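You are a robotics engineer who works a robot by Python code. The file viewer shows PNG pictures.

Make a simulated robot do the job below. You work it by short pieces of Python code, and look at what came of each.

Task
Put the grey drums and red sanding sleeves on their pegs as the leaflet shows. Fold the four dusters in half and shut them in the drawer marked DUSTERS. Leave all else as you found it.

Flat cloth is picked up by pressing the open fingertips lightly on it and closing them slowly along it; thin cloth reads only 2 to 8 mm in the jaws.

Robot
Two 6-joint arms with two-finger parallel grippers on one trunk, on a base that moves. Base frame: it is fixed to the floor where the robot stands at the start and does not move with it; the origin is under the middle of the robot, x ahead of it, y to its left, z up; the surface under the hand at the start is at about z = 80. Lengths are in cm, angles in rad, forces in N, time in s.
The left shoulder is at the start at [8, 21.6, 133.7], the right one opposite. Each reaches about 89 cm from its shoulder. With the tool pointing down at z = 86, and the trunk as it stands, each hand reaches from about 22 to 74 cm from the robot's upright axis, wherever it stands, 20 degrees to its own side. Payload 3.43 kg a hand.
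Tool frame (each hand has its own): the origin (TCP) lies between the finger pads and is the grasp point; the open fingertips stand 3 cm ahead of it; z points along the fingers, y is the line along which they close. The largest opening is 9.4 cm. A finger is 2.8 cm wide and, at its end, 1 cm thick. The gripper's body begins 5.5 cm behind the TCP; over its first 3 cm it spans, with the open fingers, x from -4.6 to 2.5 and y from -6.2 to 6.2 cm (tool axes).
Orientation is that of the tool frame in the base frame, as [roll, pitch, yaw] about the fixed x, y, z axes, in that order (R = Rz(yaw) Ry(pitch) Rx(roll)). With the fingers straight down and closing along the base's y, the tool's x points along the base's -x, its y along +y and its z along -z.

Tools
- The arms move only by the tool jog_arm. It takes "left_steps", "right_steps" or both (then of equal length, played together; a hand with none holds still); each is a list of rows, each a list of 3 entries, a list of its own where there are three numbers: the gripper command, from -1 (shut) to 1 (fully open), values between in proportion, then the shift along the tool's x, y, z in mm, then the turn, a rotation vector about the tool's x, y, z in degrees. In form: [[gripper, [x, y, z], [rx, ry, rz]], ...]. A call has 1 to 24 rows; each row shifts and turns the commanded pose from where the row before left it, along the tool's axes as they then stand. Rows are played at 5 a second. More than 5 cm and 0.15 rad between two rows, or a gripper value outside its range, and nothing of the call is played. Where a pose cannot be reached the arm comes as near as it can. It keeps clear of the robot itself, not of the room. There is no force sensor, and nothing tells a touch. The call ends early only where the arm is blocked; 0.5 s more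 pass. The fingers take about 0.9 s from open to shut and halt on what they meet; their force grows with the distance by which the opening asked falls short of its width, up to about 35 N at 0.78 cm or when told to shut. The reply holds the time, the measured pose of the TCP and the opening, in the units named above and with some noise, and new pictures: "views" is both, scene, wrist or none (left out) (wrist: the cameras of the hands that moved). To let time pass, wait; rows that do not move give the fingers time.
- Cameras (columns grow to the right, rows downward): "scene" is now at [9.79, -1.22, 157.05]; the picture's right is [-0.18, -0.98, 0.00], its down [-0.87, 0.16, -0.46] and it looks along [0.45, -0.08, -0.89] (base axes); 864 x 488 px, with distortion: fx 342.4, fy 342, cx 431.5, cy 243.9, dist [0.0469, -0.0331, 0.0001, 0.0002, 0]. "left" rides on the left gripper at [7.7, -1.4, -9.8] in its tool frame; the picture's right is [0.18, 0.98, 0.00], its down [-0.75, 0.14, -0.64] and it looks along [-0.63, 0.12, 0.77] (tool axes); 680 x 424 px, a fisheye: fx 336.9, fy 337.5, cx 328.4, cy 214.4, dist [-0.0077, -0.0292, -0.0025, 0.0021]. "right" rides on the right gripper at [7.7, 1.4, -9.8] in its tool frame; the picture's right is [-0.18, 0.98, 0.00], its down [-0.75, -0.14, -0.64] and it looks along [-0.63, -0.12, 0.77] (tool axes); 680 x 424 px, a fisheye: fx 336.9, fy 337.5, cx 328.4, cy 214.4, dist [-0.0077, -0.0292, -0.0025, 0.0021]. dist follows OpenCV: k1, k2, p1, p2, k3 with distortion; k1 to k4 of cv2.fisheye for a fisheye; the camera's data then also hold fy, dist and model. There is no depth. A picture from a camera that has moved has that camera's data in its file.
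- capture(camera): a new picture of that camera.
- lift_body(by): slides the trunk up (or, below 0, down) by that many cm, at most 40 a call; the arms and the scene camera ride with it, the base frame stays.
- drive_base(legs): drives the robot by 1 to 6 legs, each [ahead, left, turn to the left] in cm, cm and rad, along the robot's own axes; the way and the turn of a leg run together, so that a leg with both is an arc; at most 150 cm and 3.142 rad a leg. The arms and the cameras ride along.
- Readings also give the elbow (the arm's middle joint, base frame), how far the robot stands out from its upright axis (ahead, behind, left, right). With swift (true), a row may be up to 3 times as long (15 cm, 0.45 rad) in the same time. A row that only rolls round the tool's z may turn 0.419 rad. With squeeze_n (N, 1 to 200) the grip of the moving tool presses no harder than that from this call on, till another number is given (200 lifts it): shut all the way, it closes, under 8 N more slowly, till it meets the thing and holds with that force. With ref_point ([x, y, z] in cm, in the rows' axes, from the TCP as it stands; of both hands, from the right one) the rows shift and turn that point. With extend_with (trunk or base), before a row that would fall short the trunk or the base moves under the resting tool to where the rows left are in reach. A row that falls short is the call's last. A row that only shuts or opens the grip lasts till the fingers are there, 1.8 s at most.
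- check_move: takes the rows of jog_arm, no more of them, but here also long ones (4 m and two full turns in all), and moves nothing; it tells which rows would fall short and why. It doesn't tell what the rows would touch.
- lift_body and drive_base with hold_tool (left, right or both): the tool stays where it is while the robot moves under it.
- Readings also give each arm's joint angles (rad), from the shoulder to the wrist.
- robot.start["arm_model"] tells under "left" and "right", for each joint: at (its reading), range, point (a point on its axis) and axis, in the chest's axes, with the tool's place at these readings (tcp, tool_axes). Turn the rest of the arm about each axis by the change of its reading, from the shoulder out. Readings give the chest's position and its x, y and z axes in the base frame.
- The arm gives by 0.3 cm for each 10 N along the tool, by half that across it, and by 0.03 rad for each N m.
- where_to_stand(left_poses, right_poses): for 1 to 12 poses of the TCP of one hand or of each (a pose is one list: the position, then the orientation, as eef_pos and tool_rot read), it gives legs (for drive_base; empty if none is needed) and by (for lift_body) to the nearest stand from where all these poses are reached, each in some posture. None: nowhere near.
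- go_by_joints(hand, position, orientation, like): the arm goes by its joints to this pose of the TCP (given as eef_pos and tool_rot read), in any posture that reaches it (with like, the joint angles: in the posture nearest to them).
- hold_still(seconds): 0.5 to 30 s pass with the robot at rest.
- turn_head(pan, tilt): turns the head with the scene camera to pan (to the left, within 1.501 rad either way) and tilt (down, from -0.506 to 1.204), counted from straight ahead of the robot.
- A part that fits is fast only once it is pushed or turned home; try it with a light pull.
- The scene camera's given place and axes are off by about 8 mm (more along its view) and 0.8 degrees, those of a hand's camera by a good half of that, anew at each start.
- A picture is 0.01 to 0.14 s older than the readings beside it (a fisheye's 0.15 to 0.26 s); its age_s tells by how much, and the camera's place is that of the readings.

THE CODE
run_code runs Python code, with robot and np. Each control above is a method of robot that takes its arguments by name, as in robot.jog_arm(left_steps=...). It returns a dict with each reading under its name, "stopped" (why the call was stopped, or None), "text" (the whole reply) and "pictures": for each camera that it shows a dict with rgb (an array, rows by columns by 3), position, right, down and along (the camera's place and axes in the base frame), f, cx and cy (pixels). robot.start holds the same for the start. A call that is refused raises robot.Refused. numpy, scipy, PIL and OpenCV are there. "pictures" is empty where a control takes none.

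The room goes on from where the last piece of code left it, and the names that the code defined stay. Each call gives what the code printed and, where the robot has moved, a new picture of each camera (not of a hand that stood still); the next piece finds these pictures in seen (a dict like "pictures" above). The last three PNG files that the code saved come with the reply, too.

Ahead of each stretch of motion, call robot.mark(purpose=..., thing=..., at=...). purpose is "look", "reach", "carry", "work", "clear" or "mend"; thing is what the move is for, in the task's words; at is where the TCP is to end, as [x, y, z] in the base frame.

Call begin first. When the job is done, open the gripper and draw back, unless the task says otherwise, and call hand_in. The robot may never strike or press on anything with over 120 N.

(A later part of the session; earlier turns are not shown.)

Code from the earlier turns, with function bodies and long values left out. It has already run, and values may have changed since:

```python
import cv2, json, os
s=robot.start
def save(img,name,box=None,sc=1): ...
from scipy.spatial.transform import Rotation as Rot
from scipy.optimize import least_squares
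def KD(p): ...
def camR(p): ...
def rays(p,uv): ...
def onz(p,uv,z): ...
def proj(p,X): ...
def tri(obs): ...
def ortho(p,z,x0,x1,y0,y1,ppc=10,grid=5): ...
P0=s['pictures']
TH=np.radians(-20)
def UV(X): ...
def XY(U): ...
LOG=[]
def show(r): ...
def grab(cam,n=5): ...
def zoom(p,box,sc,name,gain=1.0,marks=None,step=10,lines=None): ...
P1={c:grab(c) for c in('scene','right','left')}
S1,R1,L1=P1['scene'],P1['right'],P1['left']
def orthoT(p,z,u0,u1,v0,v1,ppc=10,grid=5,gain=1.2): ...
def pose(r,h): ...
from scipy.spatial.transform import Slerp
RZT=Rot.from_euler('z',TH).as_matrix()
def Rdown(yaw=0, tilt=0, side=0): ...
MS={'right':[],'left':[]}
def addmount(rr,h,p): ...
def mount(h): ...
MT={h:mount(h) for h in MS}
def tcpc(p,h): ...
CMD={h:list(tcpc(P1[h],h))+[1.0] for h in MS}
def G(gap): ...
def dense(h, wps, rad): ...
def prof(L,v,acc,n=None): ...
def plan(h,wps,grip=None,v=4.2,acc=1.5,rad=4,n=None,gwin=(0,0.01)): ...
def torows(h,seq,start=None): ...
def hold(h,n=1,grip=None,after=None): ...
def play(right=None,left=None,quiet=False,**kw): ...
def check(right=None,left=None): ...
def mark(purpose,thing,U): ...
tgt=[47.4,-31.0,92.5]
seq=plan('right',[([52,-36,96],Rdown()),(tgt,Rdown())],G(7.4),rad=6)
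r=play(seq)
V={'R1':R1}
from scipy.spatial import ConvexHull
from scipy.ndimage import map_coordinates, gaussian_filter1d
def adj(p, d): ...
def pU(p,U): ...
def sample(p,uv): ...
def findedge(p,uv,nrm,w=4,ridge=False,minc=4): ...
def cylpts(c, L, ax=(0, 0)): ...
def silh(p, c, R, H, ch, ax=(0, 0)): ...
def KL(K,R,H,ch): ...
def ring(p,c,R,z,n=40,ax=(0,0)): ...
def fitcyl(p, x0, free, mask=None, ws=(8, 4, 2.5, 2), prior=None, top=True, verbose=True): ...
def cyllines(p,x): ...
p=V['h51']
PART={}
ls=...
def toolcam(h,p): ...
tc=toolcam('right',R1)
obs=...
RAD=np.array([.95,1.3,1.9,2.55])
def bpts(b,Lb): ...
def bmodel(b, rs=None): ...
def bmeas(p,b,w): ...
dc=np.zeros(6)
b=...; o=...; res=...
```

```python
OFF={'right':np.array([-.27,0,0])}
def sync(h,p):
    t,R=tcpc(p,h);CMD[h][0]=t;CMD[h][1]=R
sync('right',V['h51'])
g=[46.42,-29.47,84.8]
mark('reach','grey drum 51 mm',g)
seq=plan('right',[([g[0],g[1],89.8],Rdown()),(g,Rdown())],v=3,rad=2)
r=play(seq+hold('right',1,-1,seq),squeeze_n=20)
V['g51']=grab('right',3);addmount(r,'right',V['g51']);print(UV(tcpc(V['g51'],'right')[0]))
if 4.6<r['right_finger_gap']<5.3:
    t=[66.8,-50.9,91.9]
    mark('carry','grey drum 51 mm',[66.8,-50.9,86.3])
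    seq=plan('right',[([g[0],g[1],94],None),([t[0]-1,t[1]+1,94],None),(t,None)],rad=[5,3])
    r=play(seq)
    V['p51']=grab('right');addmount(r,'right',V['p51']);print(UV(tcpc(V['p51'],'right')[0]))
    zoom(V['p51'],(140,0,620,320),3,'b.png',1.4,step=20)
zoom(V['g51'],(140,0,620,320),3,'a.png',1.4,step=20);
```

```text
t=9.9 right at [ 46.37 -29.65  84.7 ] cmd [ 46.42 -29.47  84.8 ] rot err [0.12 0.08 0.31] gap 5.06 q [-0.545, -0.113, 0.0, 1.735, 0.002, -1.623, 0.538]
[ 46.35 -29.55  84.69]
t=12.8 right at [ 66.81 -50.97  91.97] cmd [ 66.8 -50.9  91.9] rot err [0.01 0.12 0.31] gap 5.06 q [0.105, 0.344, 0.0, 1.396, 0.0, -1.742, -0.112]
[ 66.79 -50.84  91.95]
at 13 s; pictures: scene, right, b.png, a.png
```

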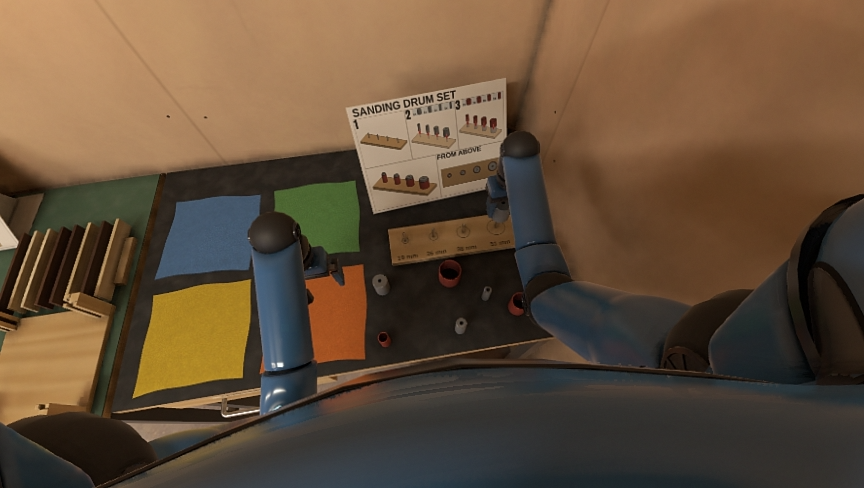

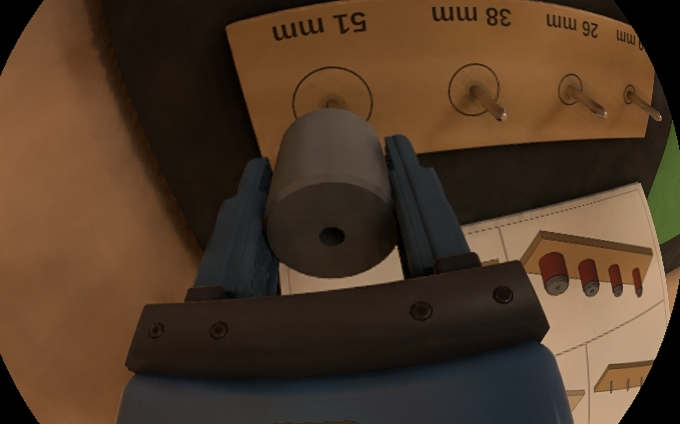

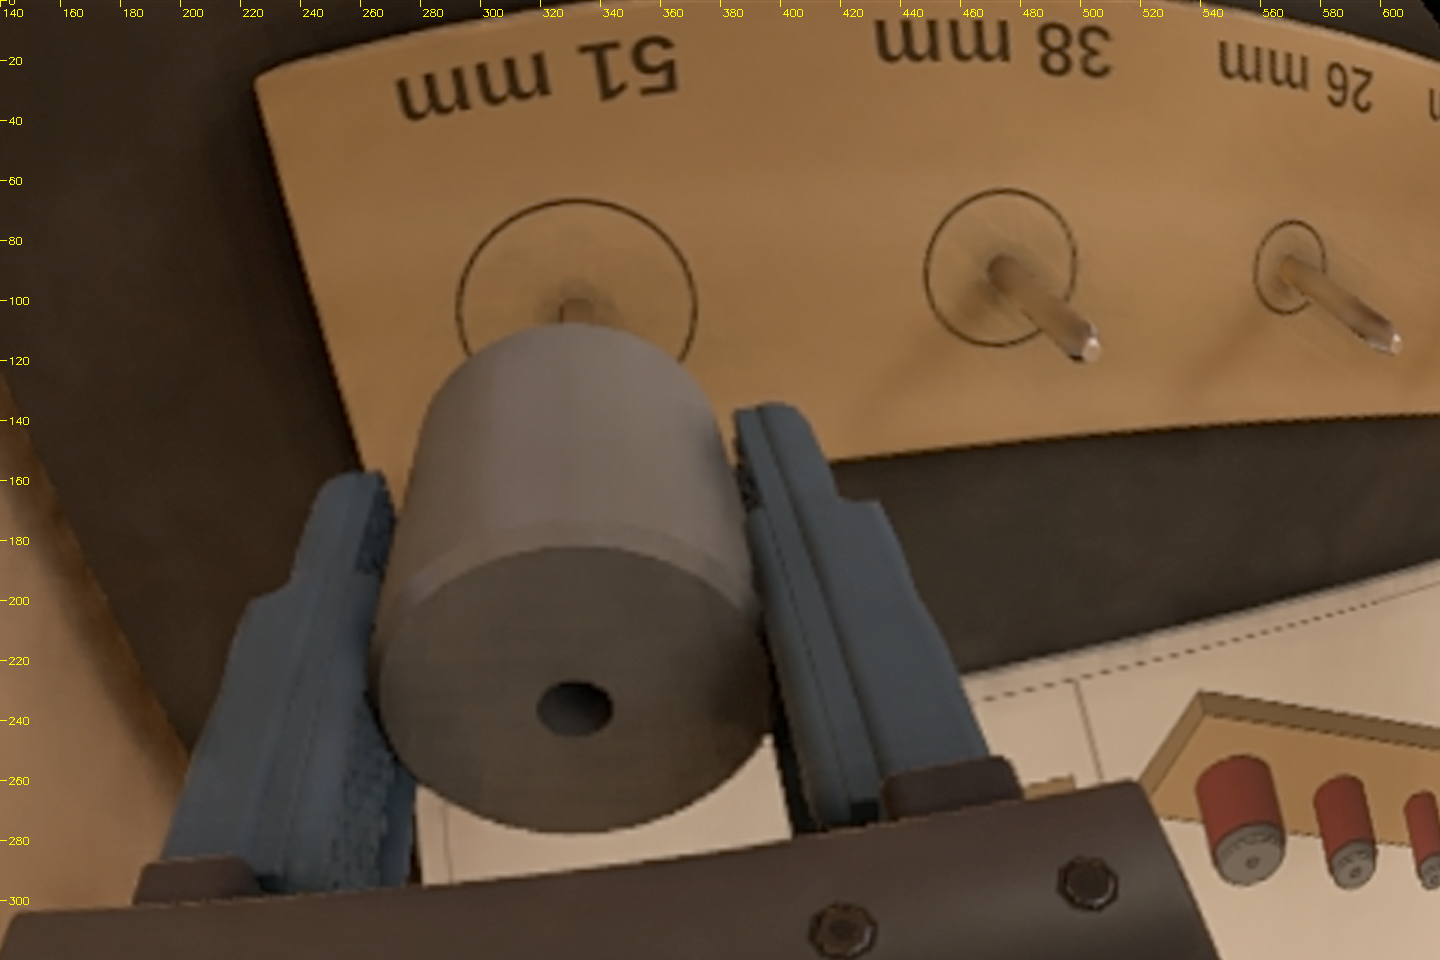

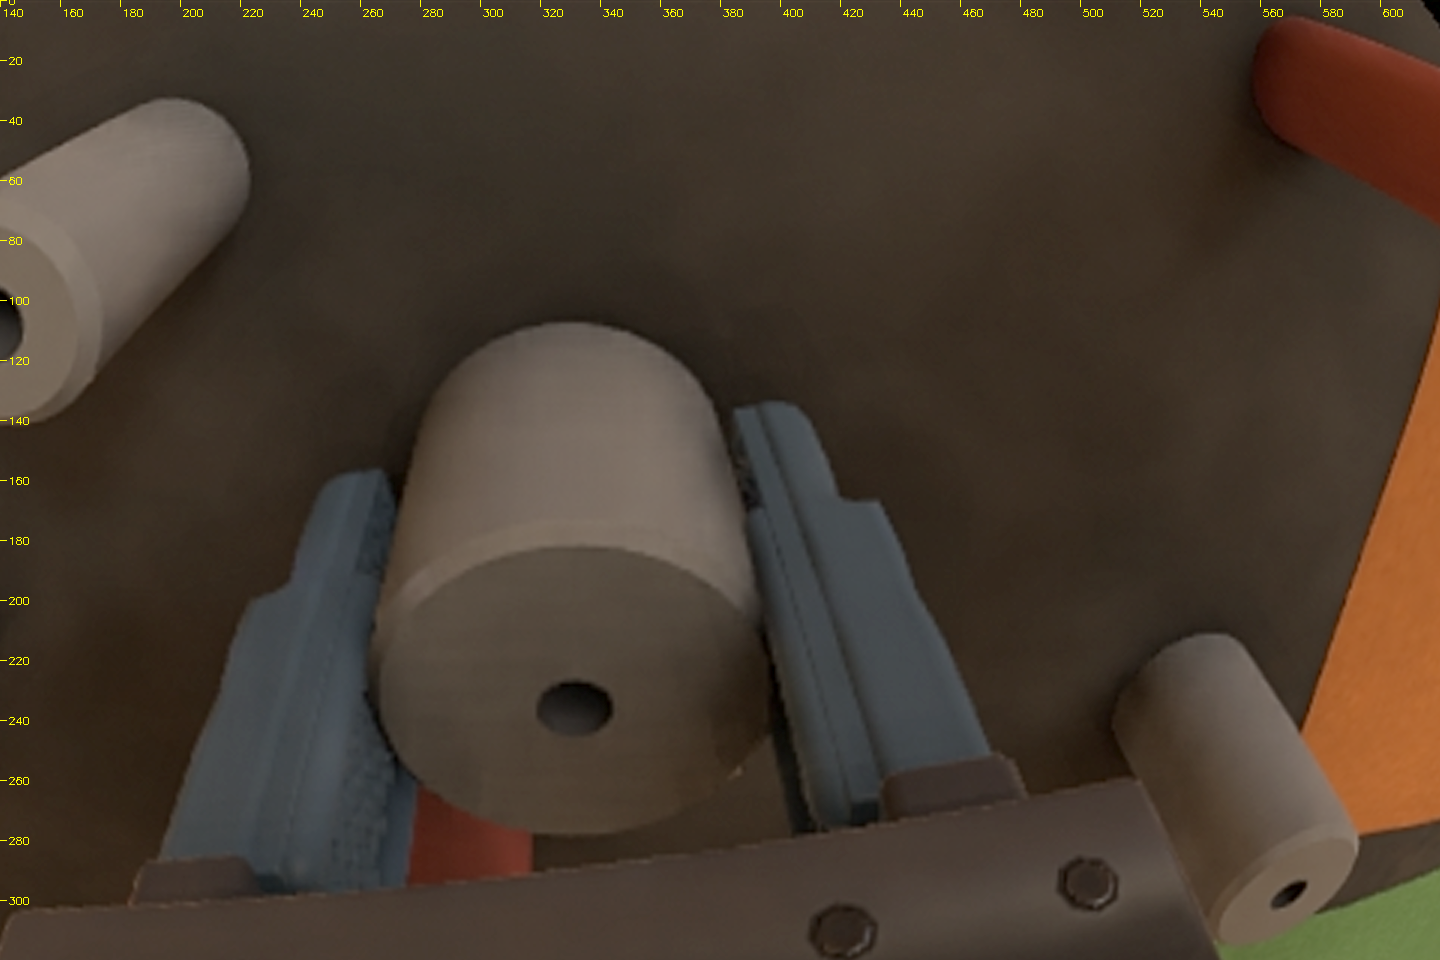

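```python
def handmask(p,poly):
    m=np.ones(p['rgb'].shape[:2],np.uint8);cv2.fillPoly(m,[np.array(poly,np.int32)],0)
    return lambda uv:m[np.clip(uv[:,1].round().astype(int),0,m.shape[0]-1),np.clip(uv[:,0].round().astype(int),0,m.shape[1]-1)]>0
M51=handmask(R1,[(170,300),(235,155),(275,150),(285,115),(330,104),(375,120),(385,130),(415,130),(500,260),(560,330),(560,424),(110,424)])
views=[(R1,lambda uv:np.ones(len(uv),bool),.4),(V['p51'],M51,.03)]
b=np.array([67.5,-24.9,81.2,-1.0,-8.08,-16.68,-26.25,-6.53,4.45,4.4,-31.73,-.02]);rot=np.array([.3,.2,0]);sh=np.zeros((2,3));sh[0]=[0,.3,0]
for w in(8,5,3,1.5):
    ms=[]
    for i,(p,mk,sg) in enumerate(views):
        u0,n,e,ok,T=bmeas(adj(p,np.r_[sh[i],rot]),b,w);ok&=mk(u0);ms.append((n,e,ok,T))
    def res(y):
        bb=y[:12];out=[];X=bpts(bb,bmodel(bb)[0])
        for i,(p,mk,sg) in enumerate(views):
            n,e,ok,T=ms[i];t=y[15+3*i:18+3*i]
            out+=[((pU(adj(p,np.r_[t,y[12:15]]),X)-e)*n).sum(1)[ok]]
        for i,(p,mk,sg) in enumerate(views): out+=[y[15+3*i:18+3*i]/np.array([sg,sg,.06])*.3]
        return np.concatenate(out+[y[12:15]/.4*.3])
    o=least_squares(res,np.r_[b,rot,sh.ravel()],loss='cauchy',f_scale=max(.3,w/5));b=o.x[:12];rot=o.x[12:15];sh=o.x[15:].reshape(-1,3)
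    print(np.round(b,3).tolist(),rot,sh.ravel(),np.median(np.abs(o.fun)).round(3))
BOARD=b.copy();ROT=rot.copy()
def cal(p): return adj(p,np.r_[0,0,0,ROT])
def pegs(b): return bpts(b,np.c_[np.zeros(4),[0,*b[4:7]]])
print(pegs(b))
for k,ob in(('t26',((527.7,121.2),(601.5,113.5))),('t19',((592,120),(657.5,118)))):
    print(k,UV(tri([(adj(R1,np.r_[sh[0],rot]),ob[0]),(cal(V['p51']),ob[1])])[0]))
for k in('d51','d38','d26','d19'):
    x=PART[k].copy();x[3]=int(k[1:])/20;print(k,end=' ');fitcyl(cal(V['h51']),x,[0,1,2,4,5,6])
x=[46.6,-29.5,79.65,2.55,5.95,.2,.45,0,0];fitcyl(cal(V['g51']),x,[0,1,2,4,5,6])
x=[67.05,-50.85,86.9,2.55,5.95,.2,.45,0,0];x=fitcyl(cal(V['p51']),x,[0,1,2,4,5,6]);x2=fitcyl(cal(V['p51']),x,[0,1,2,4,5,6,7,8])
p=adj(V['p51'],np.r_[sh[1],rot])
zoom(p,(200,0,680,300),3,'b.png',1.3,step=20,marks=bmeas(p,b,1.5)[0],lines=cyllines(cal(V['p51']),x));
```

```text
[66.763, -25.266, 82.0, -0.933, -7.714, -15.961, -25.175, -6.453, 4.252, 4.268, -30.44, -0.157] [0.28 0.86 0.05] [ 0.22  0.59 -0.18 -0.   -0.    0.18] 0.343
[67.1, -24.251, 81.247, -1.053, -8.073, -16.651, -26.197, -6.777, 4.417, 4.415, -31.667, -0.05] [0.52 0.63 0.03] [-0.05  0.56  0.02  0.   -0.   -0.02] 0.183
[67.256, -24.198, 81.277, -1.073, -8.091, -16.688, -26.248, -6.834, 4.443, 4.428, -31.721, -0.044] [0.54 0.22 0.02] [-0.14  0.56  0.03  0.   -0.   -0.03] 0.12
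[67.276, -24.312, 81.333, -1.044, -8.056, -16.627, -26.17, -6.828, 4.44, 4.408, -31.635, -0.047] [0.44 0.09 0.01] [-0.16  0.57  0.02  0.   -0.   -0.02] 0.115
[[ 67.28 -24.31  81.33]
 [ 67.13 -32.37  81.33]
 [ 66.97 -40.94  81.33]
 [ 66.8  -50.48  81.33]]
t26 [ 67.21 -32.3   85.35]
t19 [ 67.38 -24.24  85.48]
d51 [46.631, -29.33, 79.68, 2.55, 5.882, 0.199, 0.453, 0.0, 0.0] n 142 40 med 0.12
d38 [54.548, -16.428, 79.673, 1.9, 5.978, 0.219, 0.445, 0.0, 0.0] n 151 40 med 0.07
d26 [40.424, -34.335, 79.418, 1.3, 6.078, 0.213, 0.456, 0.0, 0.0] n 95 40 med 0.08
d19 [47.414, -42.689, 79.284, 0.95, 6.072, 0.2, 0.46, 0.0, 0.0] n 156 40 med 0.13
[46.857, -29.49, 79.636, 2.55, 6.02, 0.191, 0.461, 0.0, 0.0] n 163 40 med 0.15
[67.285, -50.78, 86.919, 2.55, 6.022, 0.21, 0.46, 0.0, 0.0] n 169 40 med 0.14
[67.284, -50.778, 86.925, 2.55, 6.004, 0.2, 0.462, 0.06, 0.11] n 169 40 med 0.14
at 13 s; pictures: b.png
```

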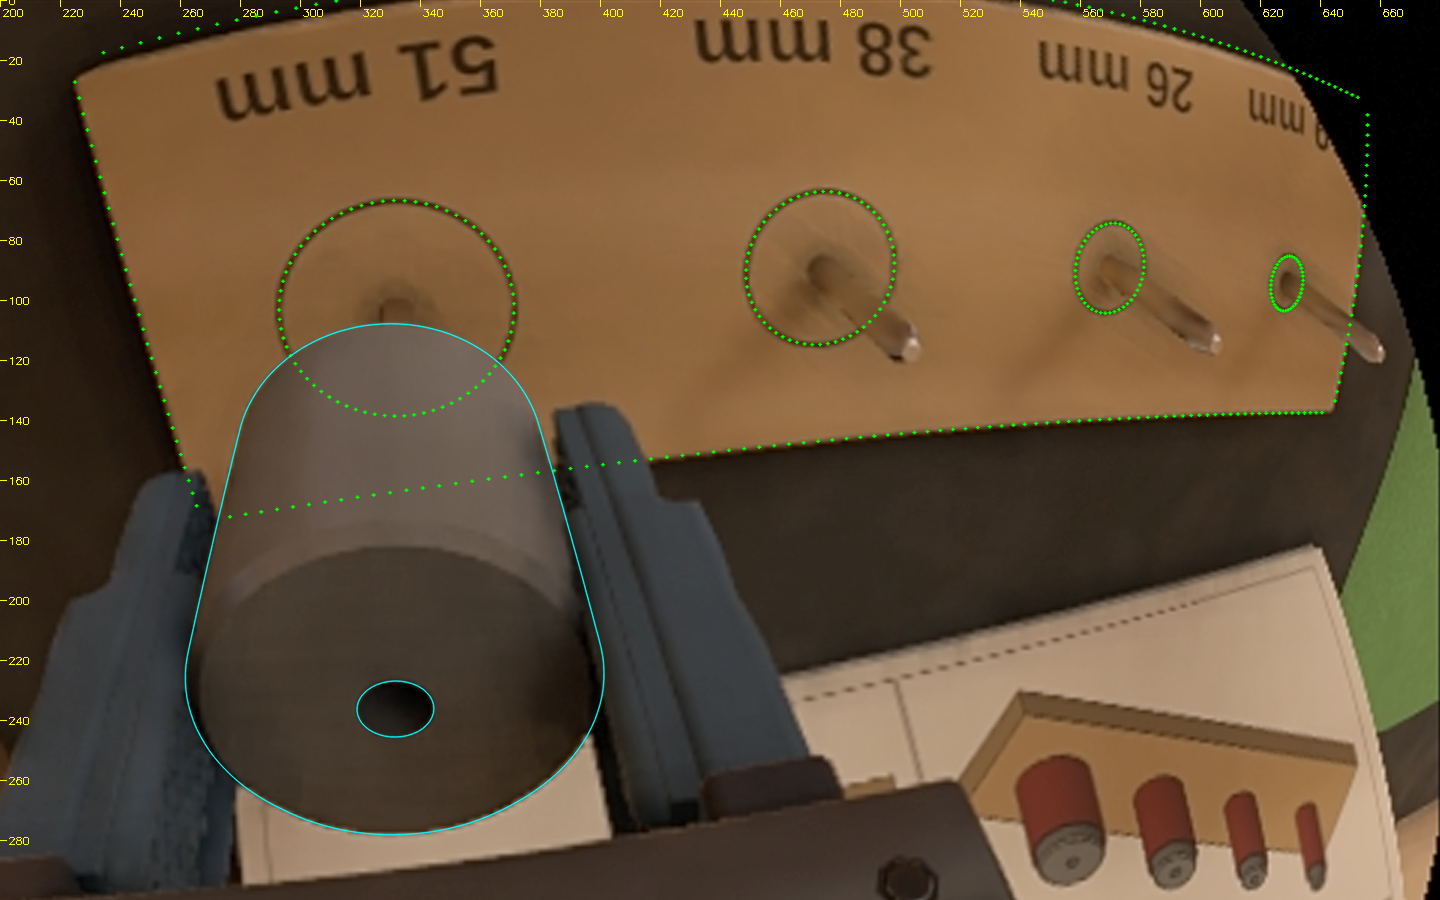

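```python
b[7]=-6.5
for w in(2,1.5,1.5):
    ms=[]
    for i,(p,mk,sg) in enumerate(views):
        u0,n,e,ok,T=bmeas(adj(p,np.r_[sh[i],rot]),b,w);ok&=mk(u0)&(np.hypot(u0[:,0]-328,u0[:,1]-214)<345);ms.append((n,e,ok,T))
    o=least_squares(res,np.r_[b,rot,sh.ravel()],loss='cauchy',f_scale=.3);b=o.x[:12];rot=o.x[12:15];sh=o.x[15:].reshape(-1,3)
    print(np.round(b,3).tolist(),rot,sh.ravel(),np.median(np.abs(o.fun)).round(3))
BOARD=b.copy();ROT=rot.copy();print(pegs(b))
x=fitcyl(cal(V['p51']),x,[0,1,2,4,5,6]);x2=fitcyl(cal(V['p51']),x,[0,1,2,4,5,6,7,8])
p=adj(V['p51'],np.r_[sh[1],rot])
zoom(p,(200,0,680,300),3,'b.png',1.3,step=20,marks=bmeas(p,b,1.5)[0],lines=cyllines(cal(V['p51']),x));
```

```text
[67.375, -24.307, 81.396, -1.046, -8.061, -16.633, -26.171, -6.544, 4.454, 4.417, -31.629, -0.047] [ 0.45 -0.22  0.01] [-0.22  0.57  0.02  0.   -0.   -0.02] 0.122
[67.37, -24.312, 81.399, -1.046, -8.059, -16.63, -26.167, -6.542, 4.453, 4.415, -31.623, -0.047] [ 0.45 -0.21  0.01] [-0.22  0.57  0.02  0.   -0.   -0.02] 0.123
[67.371, -24.312, 81.399, -1.046, -8.059, -16.63, -26.167, -6.542, 4.453, 4.415, -31.623, -0.047] [ 0.45 -0.21  0.01] [-0.22  0.57  0.02  0.   -0.   -0.02] 0.123
[[ 67.37 -24.31  81.4 ]
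 [ 67.22 -32.37  81.4 ]
 [ 67.07 -40.94  81.4 ]
 [ 66.89 -50.47  81.4 ]]
[67.354, -50.78, 86.991, 2.55, 5.971, 0.191, 0.463, 0.0, 0.0] n 170 40 med 0.15
[67.364, -50.774, 86.969, 2.55, 6.004, 0.2, 0.462, 0.075, -0.198] n 169 40 med 0.14
at 13 s; pictures: b.png
```

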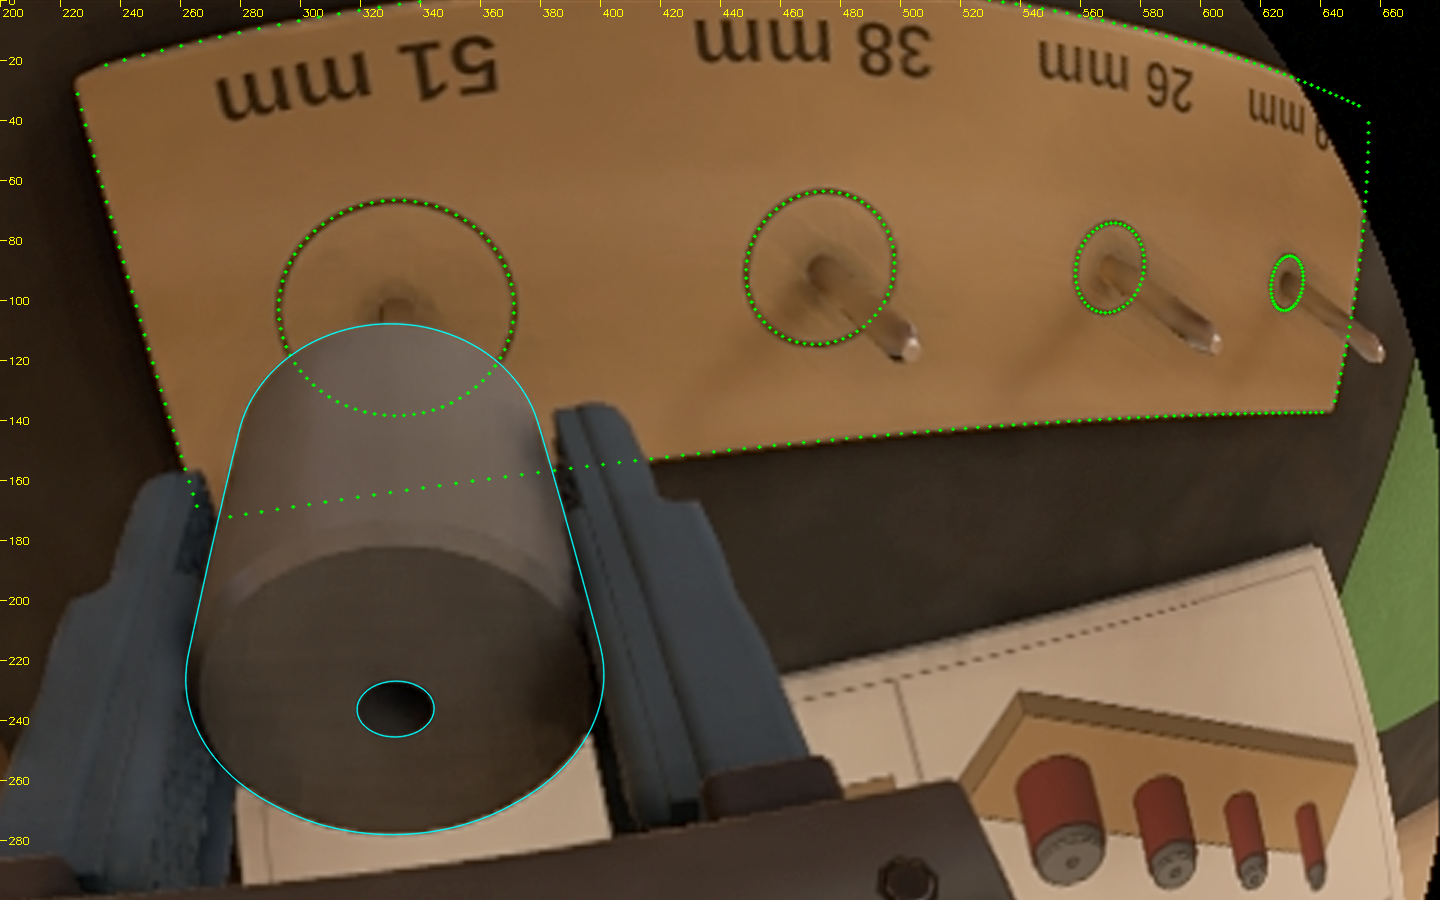

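```python
def locboard(p,mask=None,ws=(5,3,1.5),skip=(),b0=None):
    # place of the board in this picture (camera calibrated by ROT); returns board vector
    bb=(BOARD if b0 is None else b0).copy();q=cal(p)
    for w in ws:
        u0,n,e,ok,T=bmeas(q,bb,w);ok&=np.hypot(u0[:,0]-328,u0[:,1]-214)<345
        if mask is not None: ok&=mask(u0)
        for k in skip: ok&=T!=k
        if w>2: ok&=T!=4
        def res(y):
            c=bb.copy();c[:4]=y
            return np.r_[((pU(q,bpts(c,bmodel(c)[0]))-e)*n).sum(1)[ok],(y[2]-BOARD[2])/.1*.3]
        o=least_squares(res,bb[:4],loss='cauchy',f_scale=max(.3,w/6));bb[:4]=o.x
    print('board',bb[:4].round(3),'n',ok.sum(),'med',np.median(np.abs(o.fun)).round(2))
    return bb
def rel_move(h,ds,**kw):
    c=UV(CMD[h][0]);return plan(h,[(c+np.array(d),None) for d in ds],**kw)
print(UV(CMD['right'][0]))
seq=rel_move('right',[(-.47,.31,-.9)],v=1,acc=.6)
r=play(seq)
p=V['q51']=grab('right');addmount(r,'right',p);print(UV(tcpc(p,'right')[0]))
bb=locboard(p,M51);x=fitcyl(cal(p),[66.9,-50.47,86.1,2.55,6,.2,.46,0,0],[0,1,2]);print(pegs(bb)[3]-x[:3])
zoom(cal(p),(200,0,680,300),3,'b.png',1.3,step=20,marks=bmeas(cal(p),bb,1.5)[0],lines=cyllines(cal(p),x));
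```

```text
[ 66.8 -50.9  91.9]
t=13.6 right at [ 66.42 -50.64  91.  ] cmd [ 66.33 -50.59  91.  ] rot err [0.12 0.08 0.31] gap 5.06 q [0.099, 0.328, 0.0, 1.389, 0.0, -1.719, -0.106]
[ 66.34 -50.74  90.94]
board [ 67.31 -24.53  81.27  -1.07] n 311 med 0.09
[66.921, -50.68, 85.952, 2.55, 6.0, 0.2, 0.46, 0.0, 0.0] n 169 40 med 0.19
[-0.09 -0.01 -4.68]
at 14 s; pictures: scene, right, b.png
```

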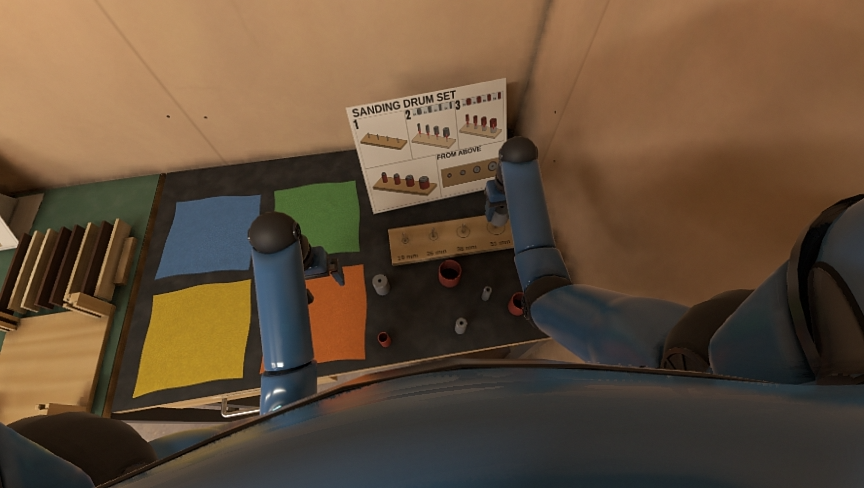

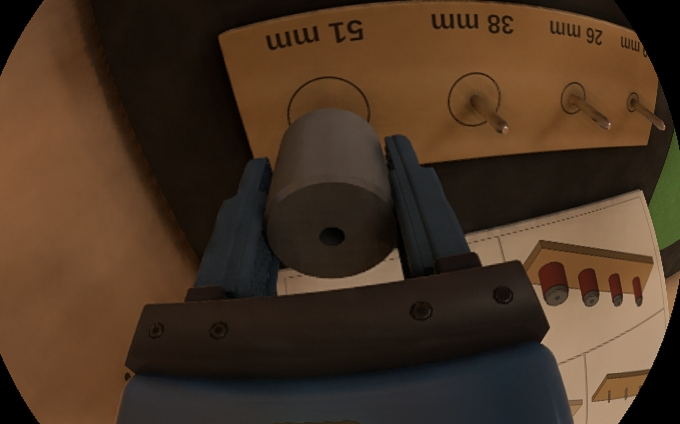

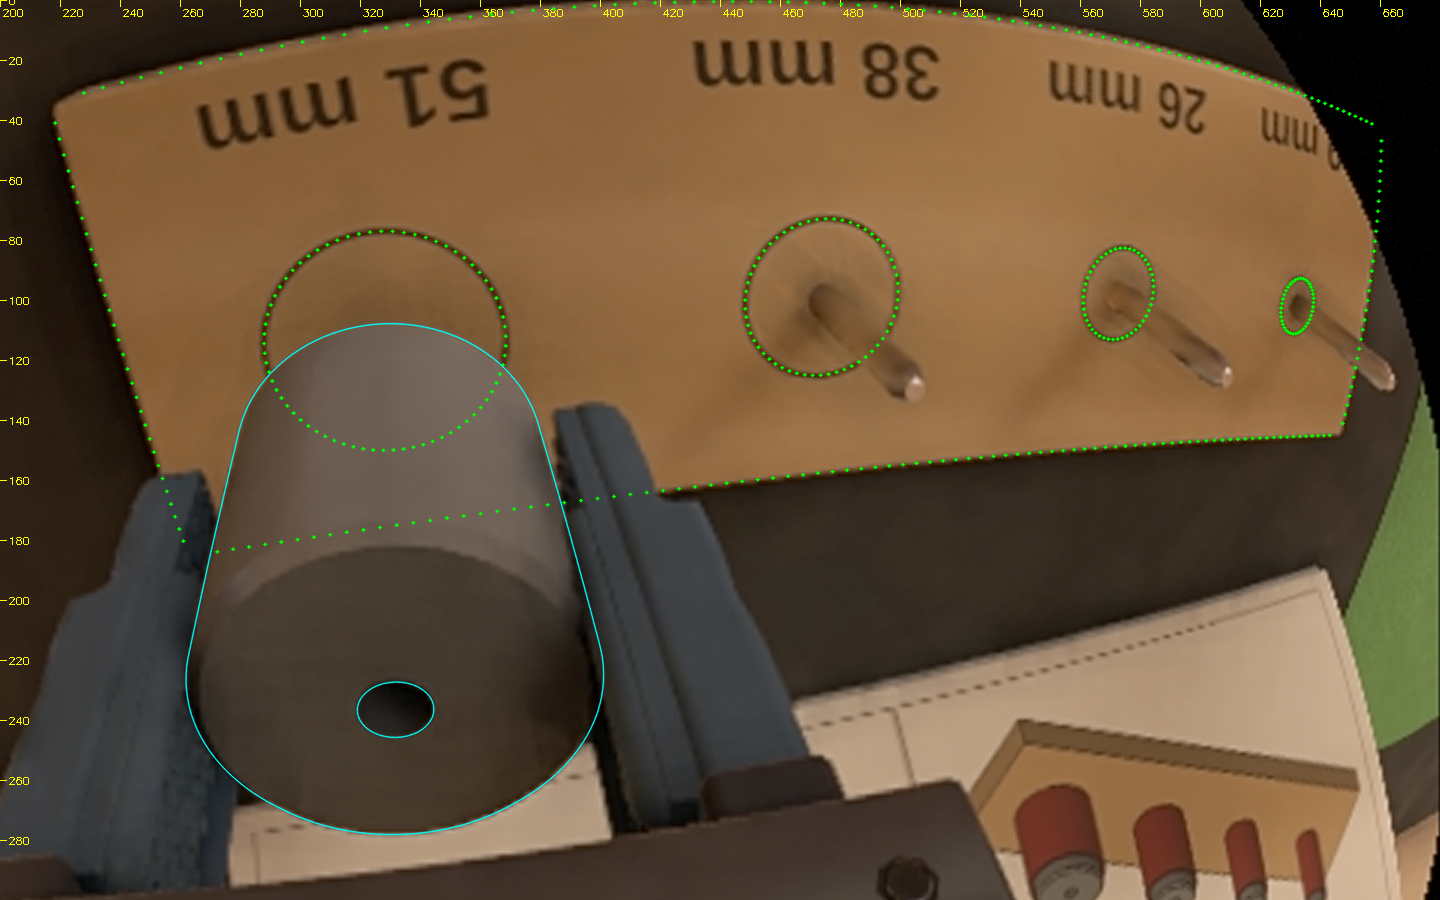

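```python
seq=rel_move('right',[(-.08,0,-.4),(-.08,0,-4.72)],v=1.2,acc=.5,rad=.3)
r=play(seq)
p=V['i51']=grab('right');addmount(r,'right',p);print(UV(tcpc(p,'right')[0]))
bb=locboard(p,M51);x=fitcyl(cal(p),[66.85,-50.6,81.3,2.55,6,.2,.46,0,0],[0,1,2]);print(pegs(bb)[3]-x[:3])
zoom(cal(p),(160,0,680,300),3,'b.png',1.3,step=20,marks=bmeas(cal(p),bb,1.5)[0],lines=cyllines(cal(p),x));
```

```text
t=15.1 right at [ 66.24 -50.67  86.36] cmd [ 66.25 -50.59  86.28] rot err [0.01 0.12 0.31] gap 5.06 q [0.099, 0.333, 0.0, 1.236, 0.0, -1.571, -0.106]
[ 66.44 -50.6   86.49]
board [ 67.43 -24.4   81.45  -0.86] n 245 med 0.13
[67.031, -50.548, 81.491, 2.55, 6.0, 0.2, 0.46, 0.0, 0.0] n 158 40 med 0.27
[ 0.   -0.02 -0.04]
at 15 s; pictures: scene, right, b.png
```

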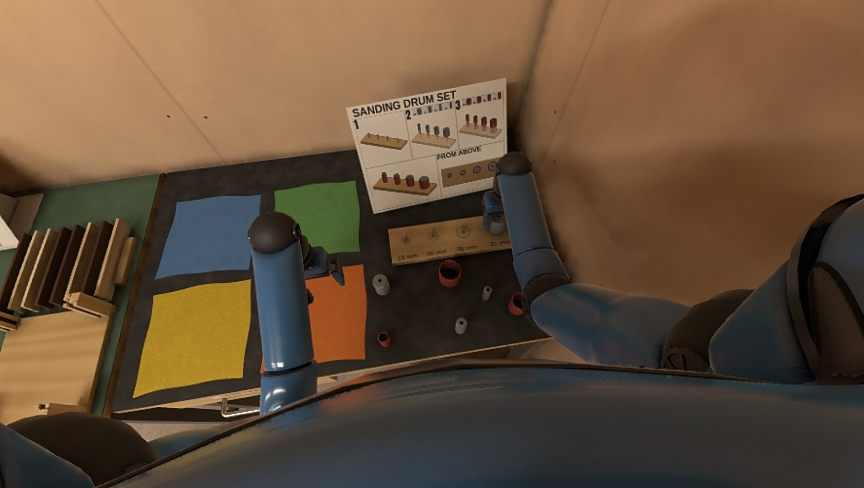

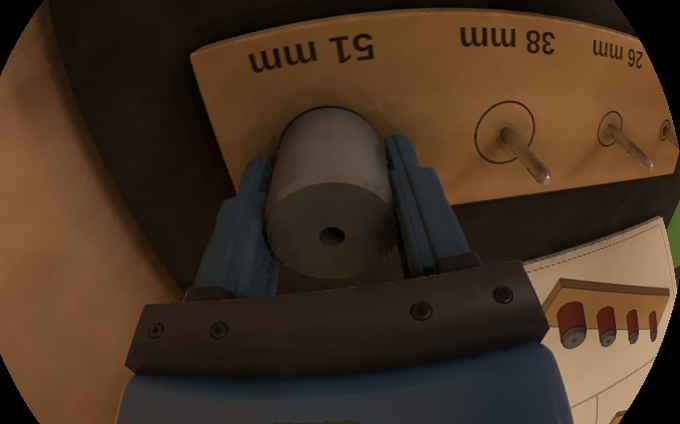

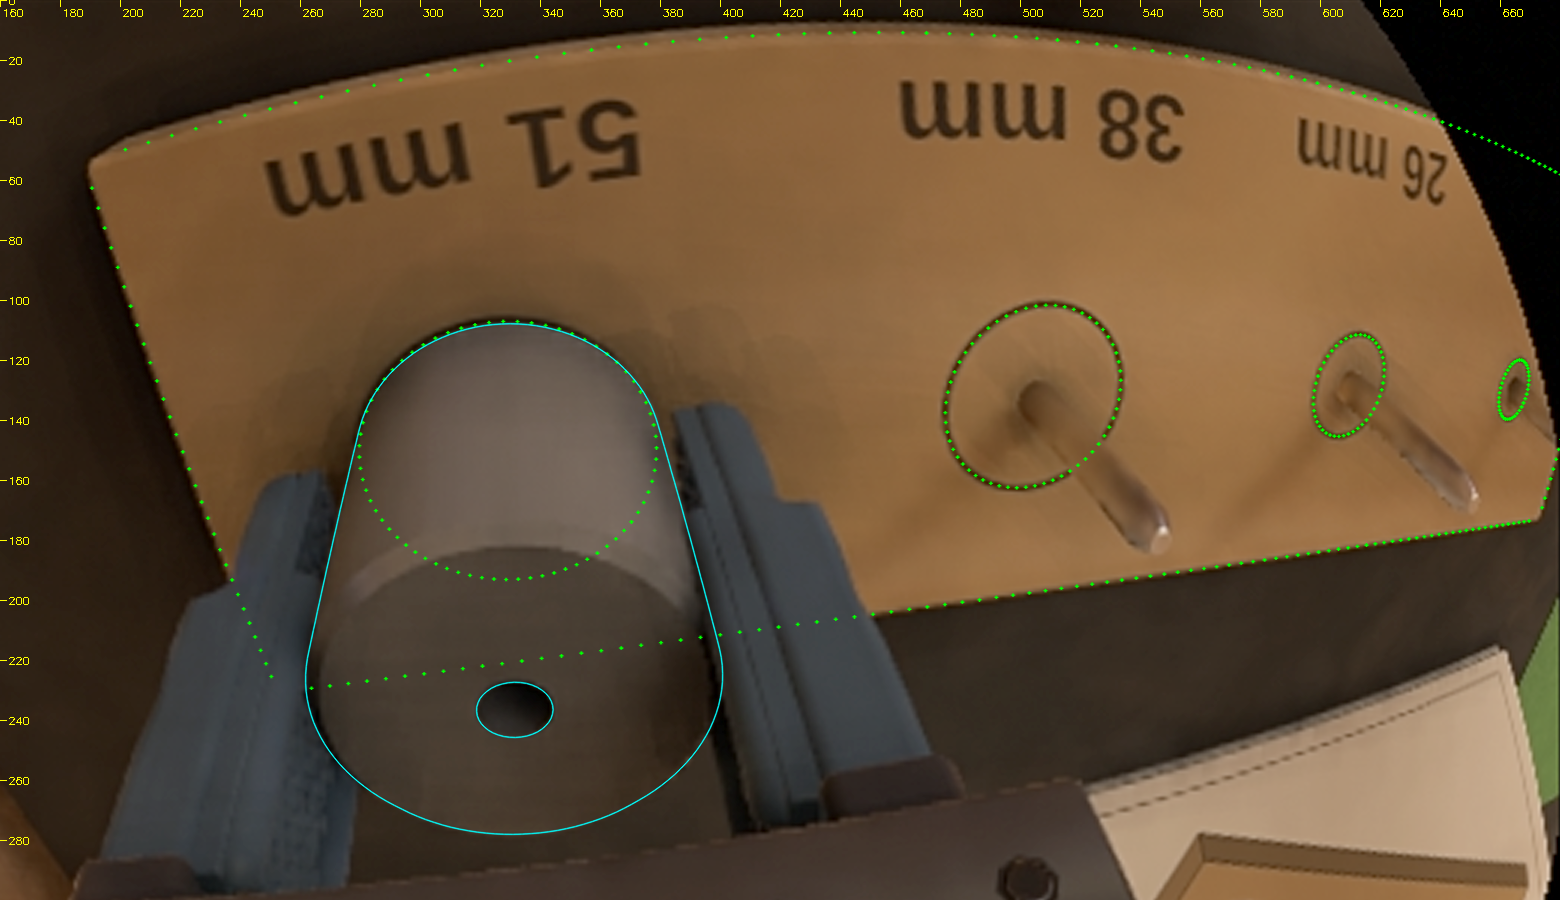

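```python
def cc(p,h='right'):
    q=dict(p);mt,mR=MT[h];R=camR(p)@mR.T;q['position']=CMD[h][0]+R@mt;return q
def look(name,h='right',n=4):
    p=grab(h,n);V[name]=cc(p,h);V[name]['rep']=p['position'];V[name]['cmd']=UV(CMD[h][0]);return cal(V[name]) if h=='right' else V[name]
BOARD[:4]=[67.31,-24.37,81.32,-1.0]
c=UV(CMD['right'][0])
mark('clear','grey drum 51 mm',c+[0,0,6])
r=play(hold('right',1,G(6.8)))
t=[54.3,-16.5,90.6]
mark('reach','grey drum 38 mm',[54.3,-16.5,84.7])
seq=plan('right',[([c[0],c[1],93.5],None),([t[0]+1,t[1]-2,93],None),(t,None)],G(6.0),rad=[2.5,3],gwin=(.3,.7))
sl=plan('left',[([53,9,96.6],None)],n=8)
r=play(seq,sl)
p=look('h38');print(UV(V['h38']['rep']-V['h38']['position']))
x=fitcyl(p,[54.6,-16.4,79.6,1.9,6,.2,.46,0,0],[0,1,2]);PART['d38']=x
zoom(p,(0,0,680,300),2.2,'b.png',1.3,step=20,lines=cyllines(p,x));
```

```text
t=15.8 right at [ 66.13 -50.61  86.37] cmd [ 66.25 -50.59  86.28] rot err [0.12 0.08 0.31] gap 6.76 q [0.099, 0.332, 0.0, 1.236, 0.0, -1.569, -0.106]
t=18.8 right at [ 53.95 -16.89  90.53] cmd [ 54.3 -16.5  90.6] rot err [-0.01 -0.3   0.26] gap 5.95 q [-0.703, 0.267, 0.0, 1.461, -0.002, -1.724, 0.698]
t=18.8 left at [52.71  9.14 96.66] cmd [53.   9.  96.6] rot err [-0.12  0.01  0.15] gap 9.42 q [0.349, 0.033, 0.0, 1.957, 0.0, -1.991, -0.349]
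[-0.45 -0.21  0.02]
[55.015, -16.174, 79.428, 1.9, 6.0, 0.2, 0.46, 0.0, 0.0] n 152 40 med 0.2
at 19 s; pictures: scene, right, left, b.png
```

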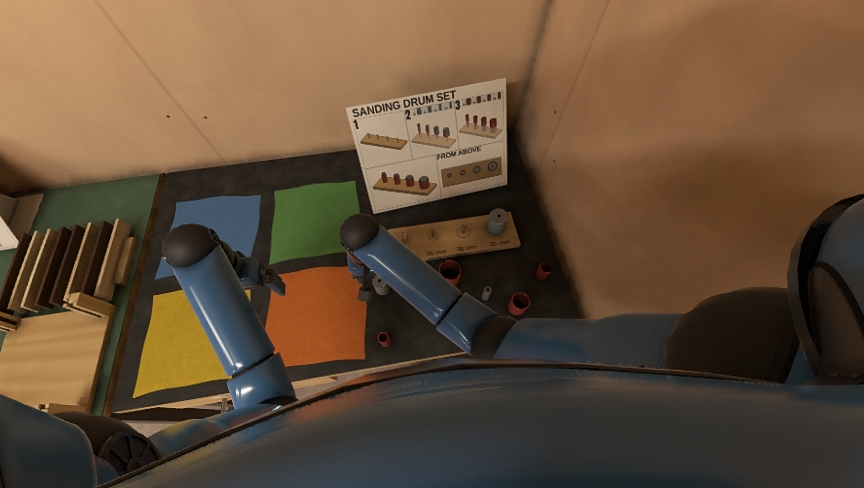

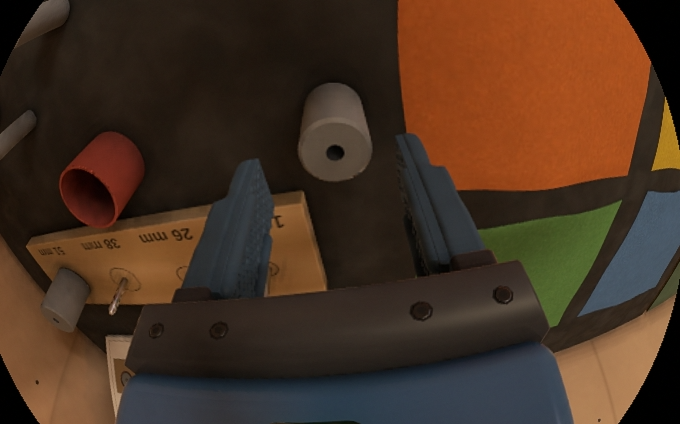

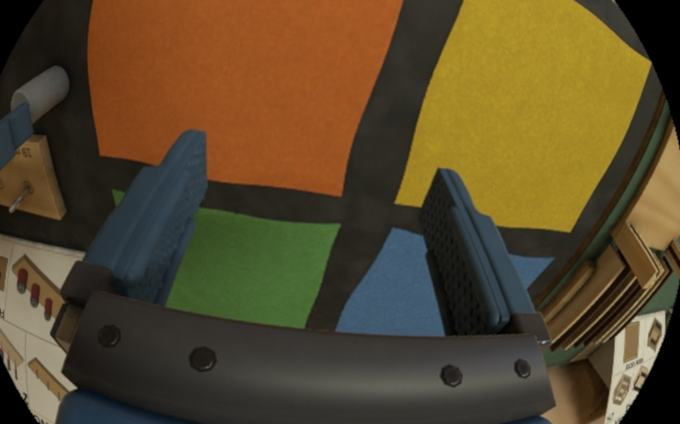

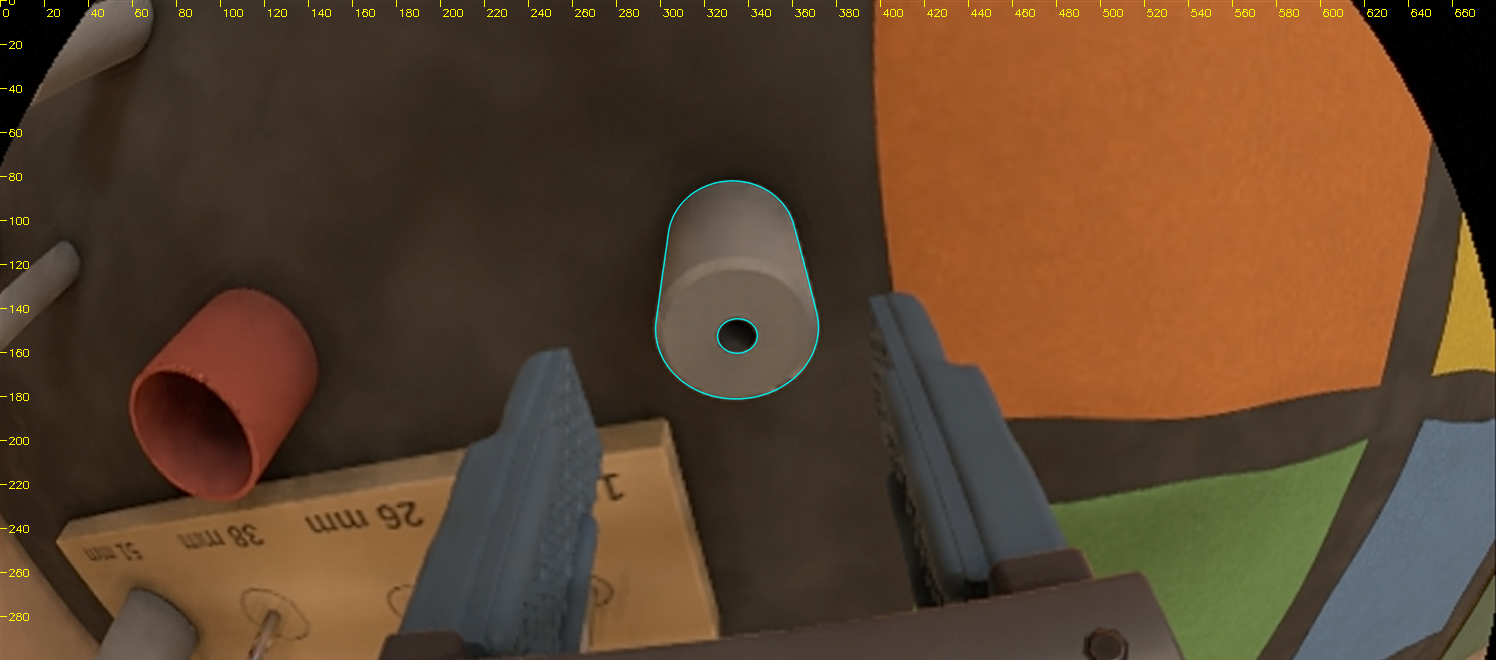

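```python
for r_ in LOG[1:]:
    print(r_['time_s'],r_['robot x, y, heading'],r_['chest position'],r_['chest axes'][0],r_['chest axes'][2],r_['trunk travel left (down, up)'])
p2=look('h38b');x=fitcyl(p2,PART['d38'],[0,1,2]);print(UV(V['h38b']['rep']-V['h38b']['position']))
def fk(h,q,rr=None):
    m=s['arm_model'][h];t=np.array(m['tcp'],float);R=np.array(m['tool_axes'],float).T;pts=[np.array(a,float) for a in m['point']]
    for j in range(6,-1,-1):
        a=np.array(m['axis'][j],float)
        if np.linalg.norm(a)<.5: continue
        Q=Rot.from_rotvec(a/np.linalg.norm(a)*(q[j]-m['at'][j])).as_matrix();t=pts[j]+Q@(t-pts[j]);R=Q@R
    return t,R
for r_ in LOG[1:]:
    t,R=fk('right',r_['right_joint angles']);print(r_['time_s'],t,UV(r_['right_eef_pos'])-t)
```

```text
4.2 [2.65, -26.82, -0.35] [2.38, -27.12, 143.63] [0.9392, -0.3433, -0.0006] [-0.0001, -0.002, 1.0] [-76.9, 7.1]
6.4 [2.65, -26.8, -0.35] [2.39, -26.86, 143.6] [0.9394, -0.3429, -0.0002] [0.0002, 0.0, 1.0] [-76.9, 7.1]
9.9 [2.65, -26.79, -0.35] [2.39, -26.87, 143.6] [0.9394, -0.3429, -0.0002] [0.0002, -0.0001, 1.0] [-76.9, 7.1]
12.8 [2.65, -26.79, -0.35] [2.4, -26.88, 143.6] [0.9394, -0.3429, -0.0003] [0.0003, -0.0001, 1.0] [-76.9, 7.1]
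13.6 [2.65, -26.79, -0.35] [2.39, -26.88, 143.6] [0.9394, -0.3429, -0.0002] [0.0002, -0.0001, 1.0] [-76.9, 7.1]
15.1 [2.65, -26.79, -0.349] [2.39, -26.83, 143.6] [0.9394, -0.3427, -0.0001] [0.0002, 0.0003, 1.0] [-76.9, 7.1]
15.8 [2.65, -26.79, -0.35] [2.4, -26.88, 143.59] [0.9394, -0.3429, -0.0003] [0.0003, -0.0002, 1.0] [-76.9, 7.1]
18.8 [2.65, -26.8, -0.35] [2.38, -26.88, 143.6] [0.9394, -0.3429, -0.0001] [0.0001, -0.0001, 1.0] [-76.9, 7.1]
[55.015, -16.174, 79.428, 1.9, 6.0, 0.2, 0.46, 0.0, 0.0] n 152 40 med 0.2
[-0.45 -0.21  0.02]
4.2 [ 50.99 -24.79 -44.51] [ 11.55 -24.6  143.77]
6.4 [ 35.86  -6.22 -51.18] [ 11.6  -24.32 143.75]
9.9 [ 34.87  -5.21 -58.98] [ 11.49 -24.44 143.68]
12.8 [ 55.31 -26.55 -51.64] [ 11.5  -24.43 143.61]
13.6 [ 54.84 -26.21 -52.63] [ 11.58 -24.42 143.63]
15.1 [ 54.8  -26.21 -57.27] [ 11.44 -24.46 143.63]
15.8 [ 54.79 -26.21 -57.32] [ 11.34 -24.4  143.69]
18.8 [ 42.46   7.6  -53.14] [ 11.49 -24.49 143.67]
at 19 s; pictures: none, as the robot has not moved
```

```python
FKO={'right':np.zeros(3),'left':np.zeros(3)}
def fkw(h,r_=None):
    r_=r_ or LOG[-1];t,R=fk(h,r_[h+'_joint angles']);A=np.array(r_['chest axes'],float).T
    U_,_,Vt=np.linalg.svd(A);A=U_@Vt
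    return np.array(r_['chest position'])+A@t+FKO[h],A@R
for h in FKO: FKO[h]=np.mean([np.array(r_[h+'_eef_pos'])-fkw(h,r_)[0] for r_ in LOG],0);print(h,FKO[h])
for r_ in LOG[2:]: print(UV(fkw('right',r_)[0]))
def cc(p,h='right'):
    q=dict(p);mt,mR=MT[h];R=camR(p)@mR.T;q['position']=fkw(h)[0]+R@mt;return q
def here(h='right'): return UV(fkw(h)[0])
g=[54.29,-16.52,84.7]
seq=plan('right',[(g,None)],v=3)
r=play(seq+hold('right',1,-1,seq));print(here())
p=look('g38',n=2);x=fitcyl(p,[54.6,-16.45,79.5,1.9,6,.2,.46,0,0],[0,1,2]);inh=x[:3]-here();print('in hand',inh)
assert 3.4<r['right_finger_gap']<4
pg=pegs(BOARD)[2];t=pg-inh+[0,0,4.9]
mark('carry','grey drum 38 mm',pg-inh)
seq=plan('right',[([g[0],g[1],93.3],None),([t[0],t[1],93.3],None),(t,None)],rad=[4,3])
r=play(seq);print(here())
p=look('p38');bb=locboard(p,M51,skip=(3,));x=fitcyl(p,[*(here()+inh),1.9,6,.2,.46,0,0],[0,1,2]);print('peg-drum',pegs(bb)[2]-x[:3],'inh',x[:3]-here())
zoom(p,(100,0,680,300),2.6,'b.png',1.3,step=20,marks=bmeas(p,bb,1.5)[0],lines=cyllines(p,x));
```

```text
right [0.1  0.01 0.08]
left [ 0.1  -0.03  0.04]
[ 47.36 -30.63  92.49]
[ 46.38 -29.63  84.69]
[ 66.8  -50.99  92.01]
[ 66.33 -50.66  91.04]
[ 66.28 -50.62  86.4 ]
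[ 66.28 -50.65  86.33]
[ 53.97 -16.83  90.53]
t=21.9 right at [ 54.08 -16.78  84.71] cmd [ 54.29 -16.52  84.7 ] rot err [-0.14 -0.13  0.2 ] gap 3.79 q [-0.703, 0.283, 0.0, 1.255, -0.002, -1.536, 0.698]
[ 54.1  -16.7   84.69]
[54.917, -16.657, 79.707, 1.9, 6.0, 0.2, 0.46, 0.0, 0.0] n 164 40 med 0.37
in hand [ 0.82  0.05 -4.98]
t=25.1 right at [ 66.02 -41.22  90.93] cmd [ 66.2  -41.04  91.2 ] rot err [0.07 0.1  0.2 ] gap 0.01 q [-0.101, 0.323, 0.0, 1.396, 0.0, -1.719, 0.096]
[ 66.2  -41.27  91.03]
board [ 67.54 -24.21  81.4   -1.41] n 223 med 0.36
[66.654, -41.117, 86.72, 1.9, 6.0, 0.2, 0.46, 0.0, 0.0] n 54 11 med 0.45
peg-drum [ 0.47  0.28 -5.32] inh [ 0.46  0.15 -4.31]
at 25 s; pictures: scene, right, b.png
```

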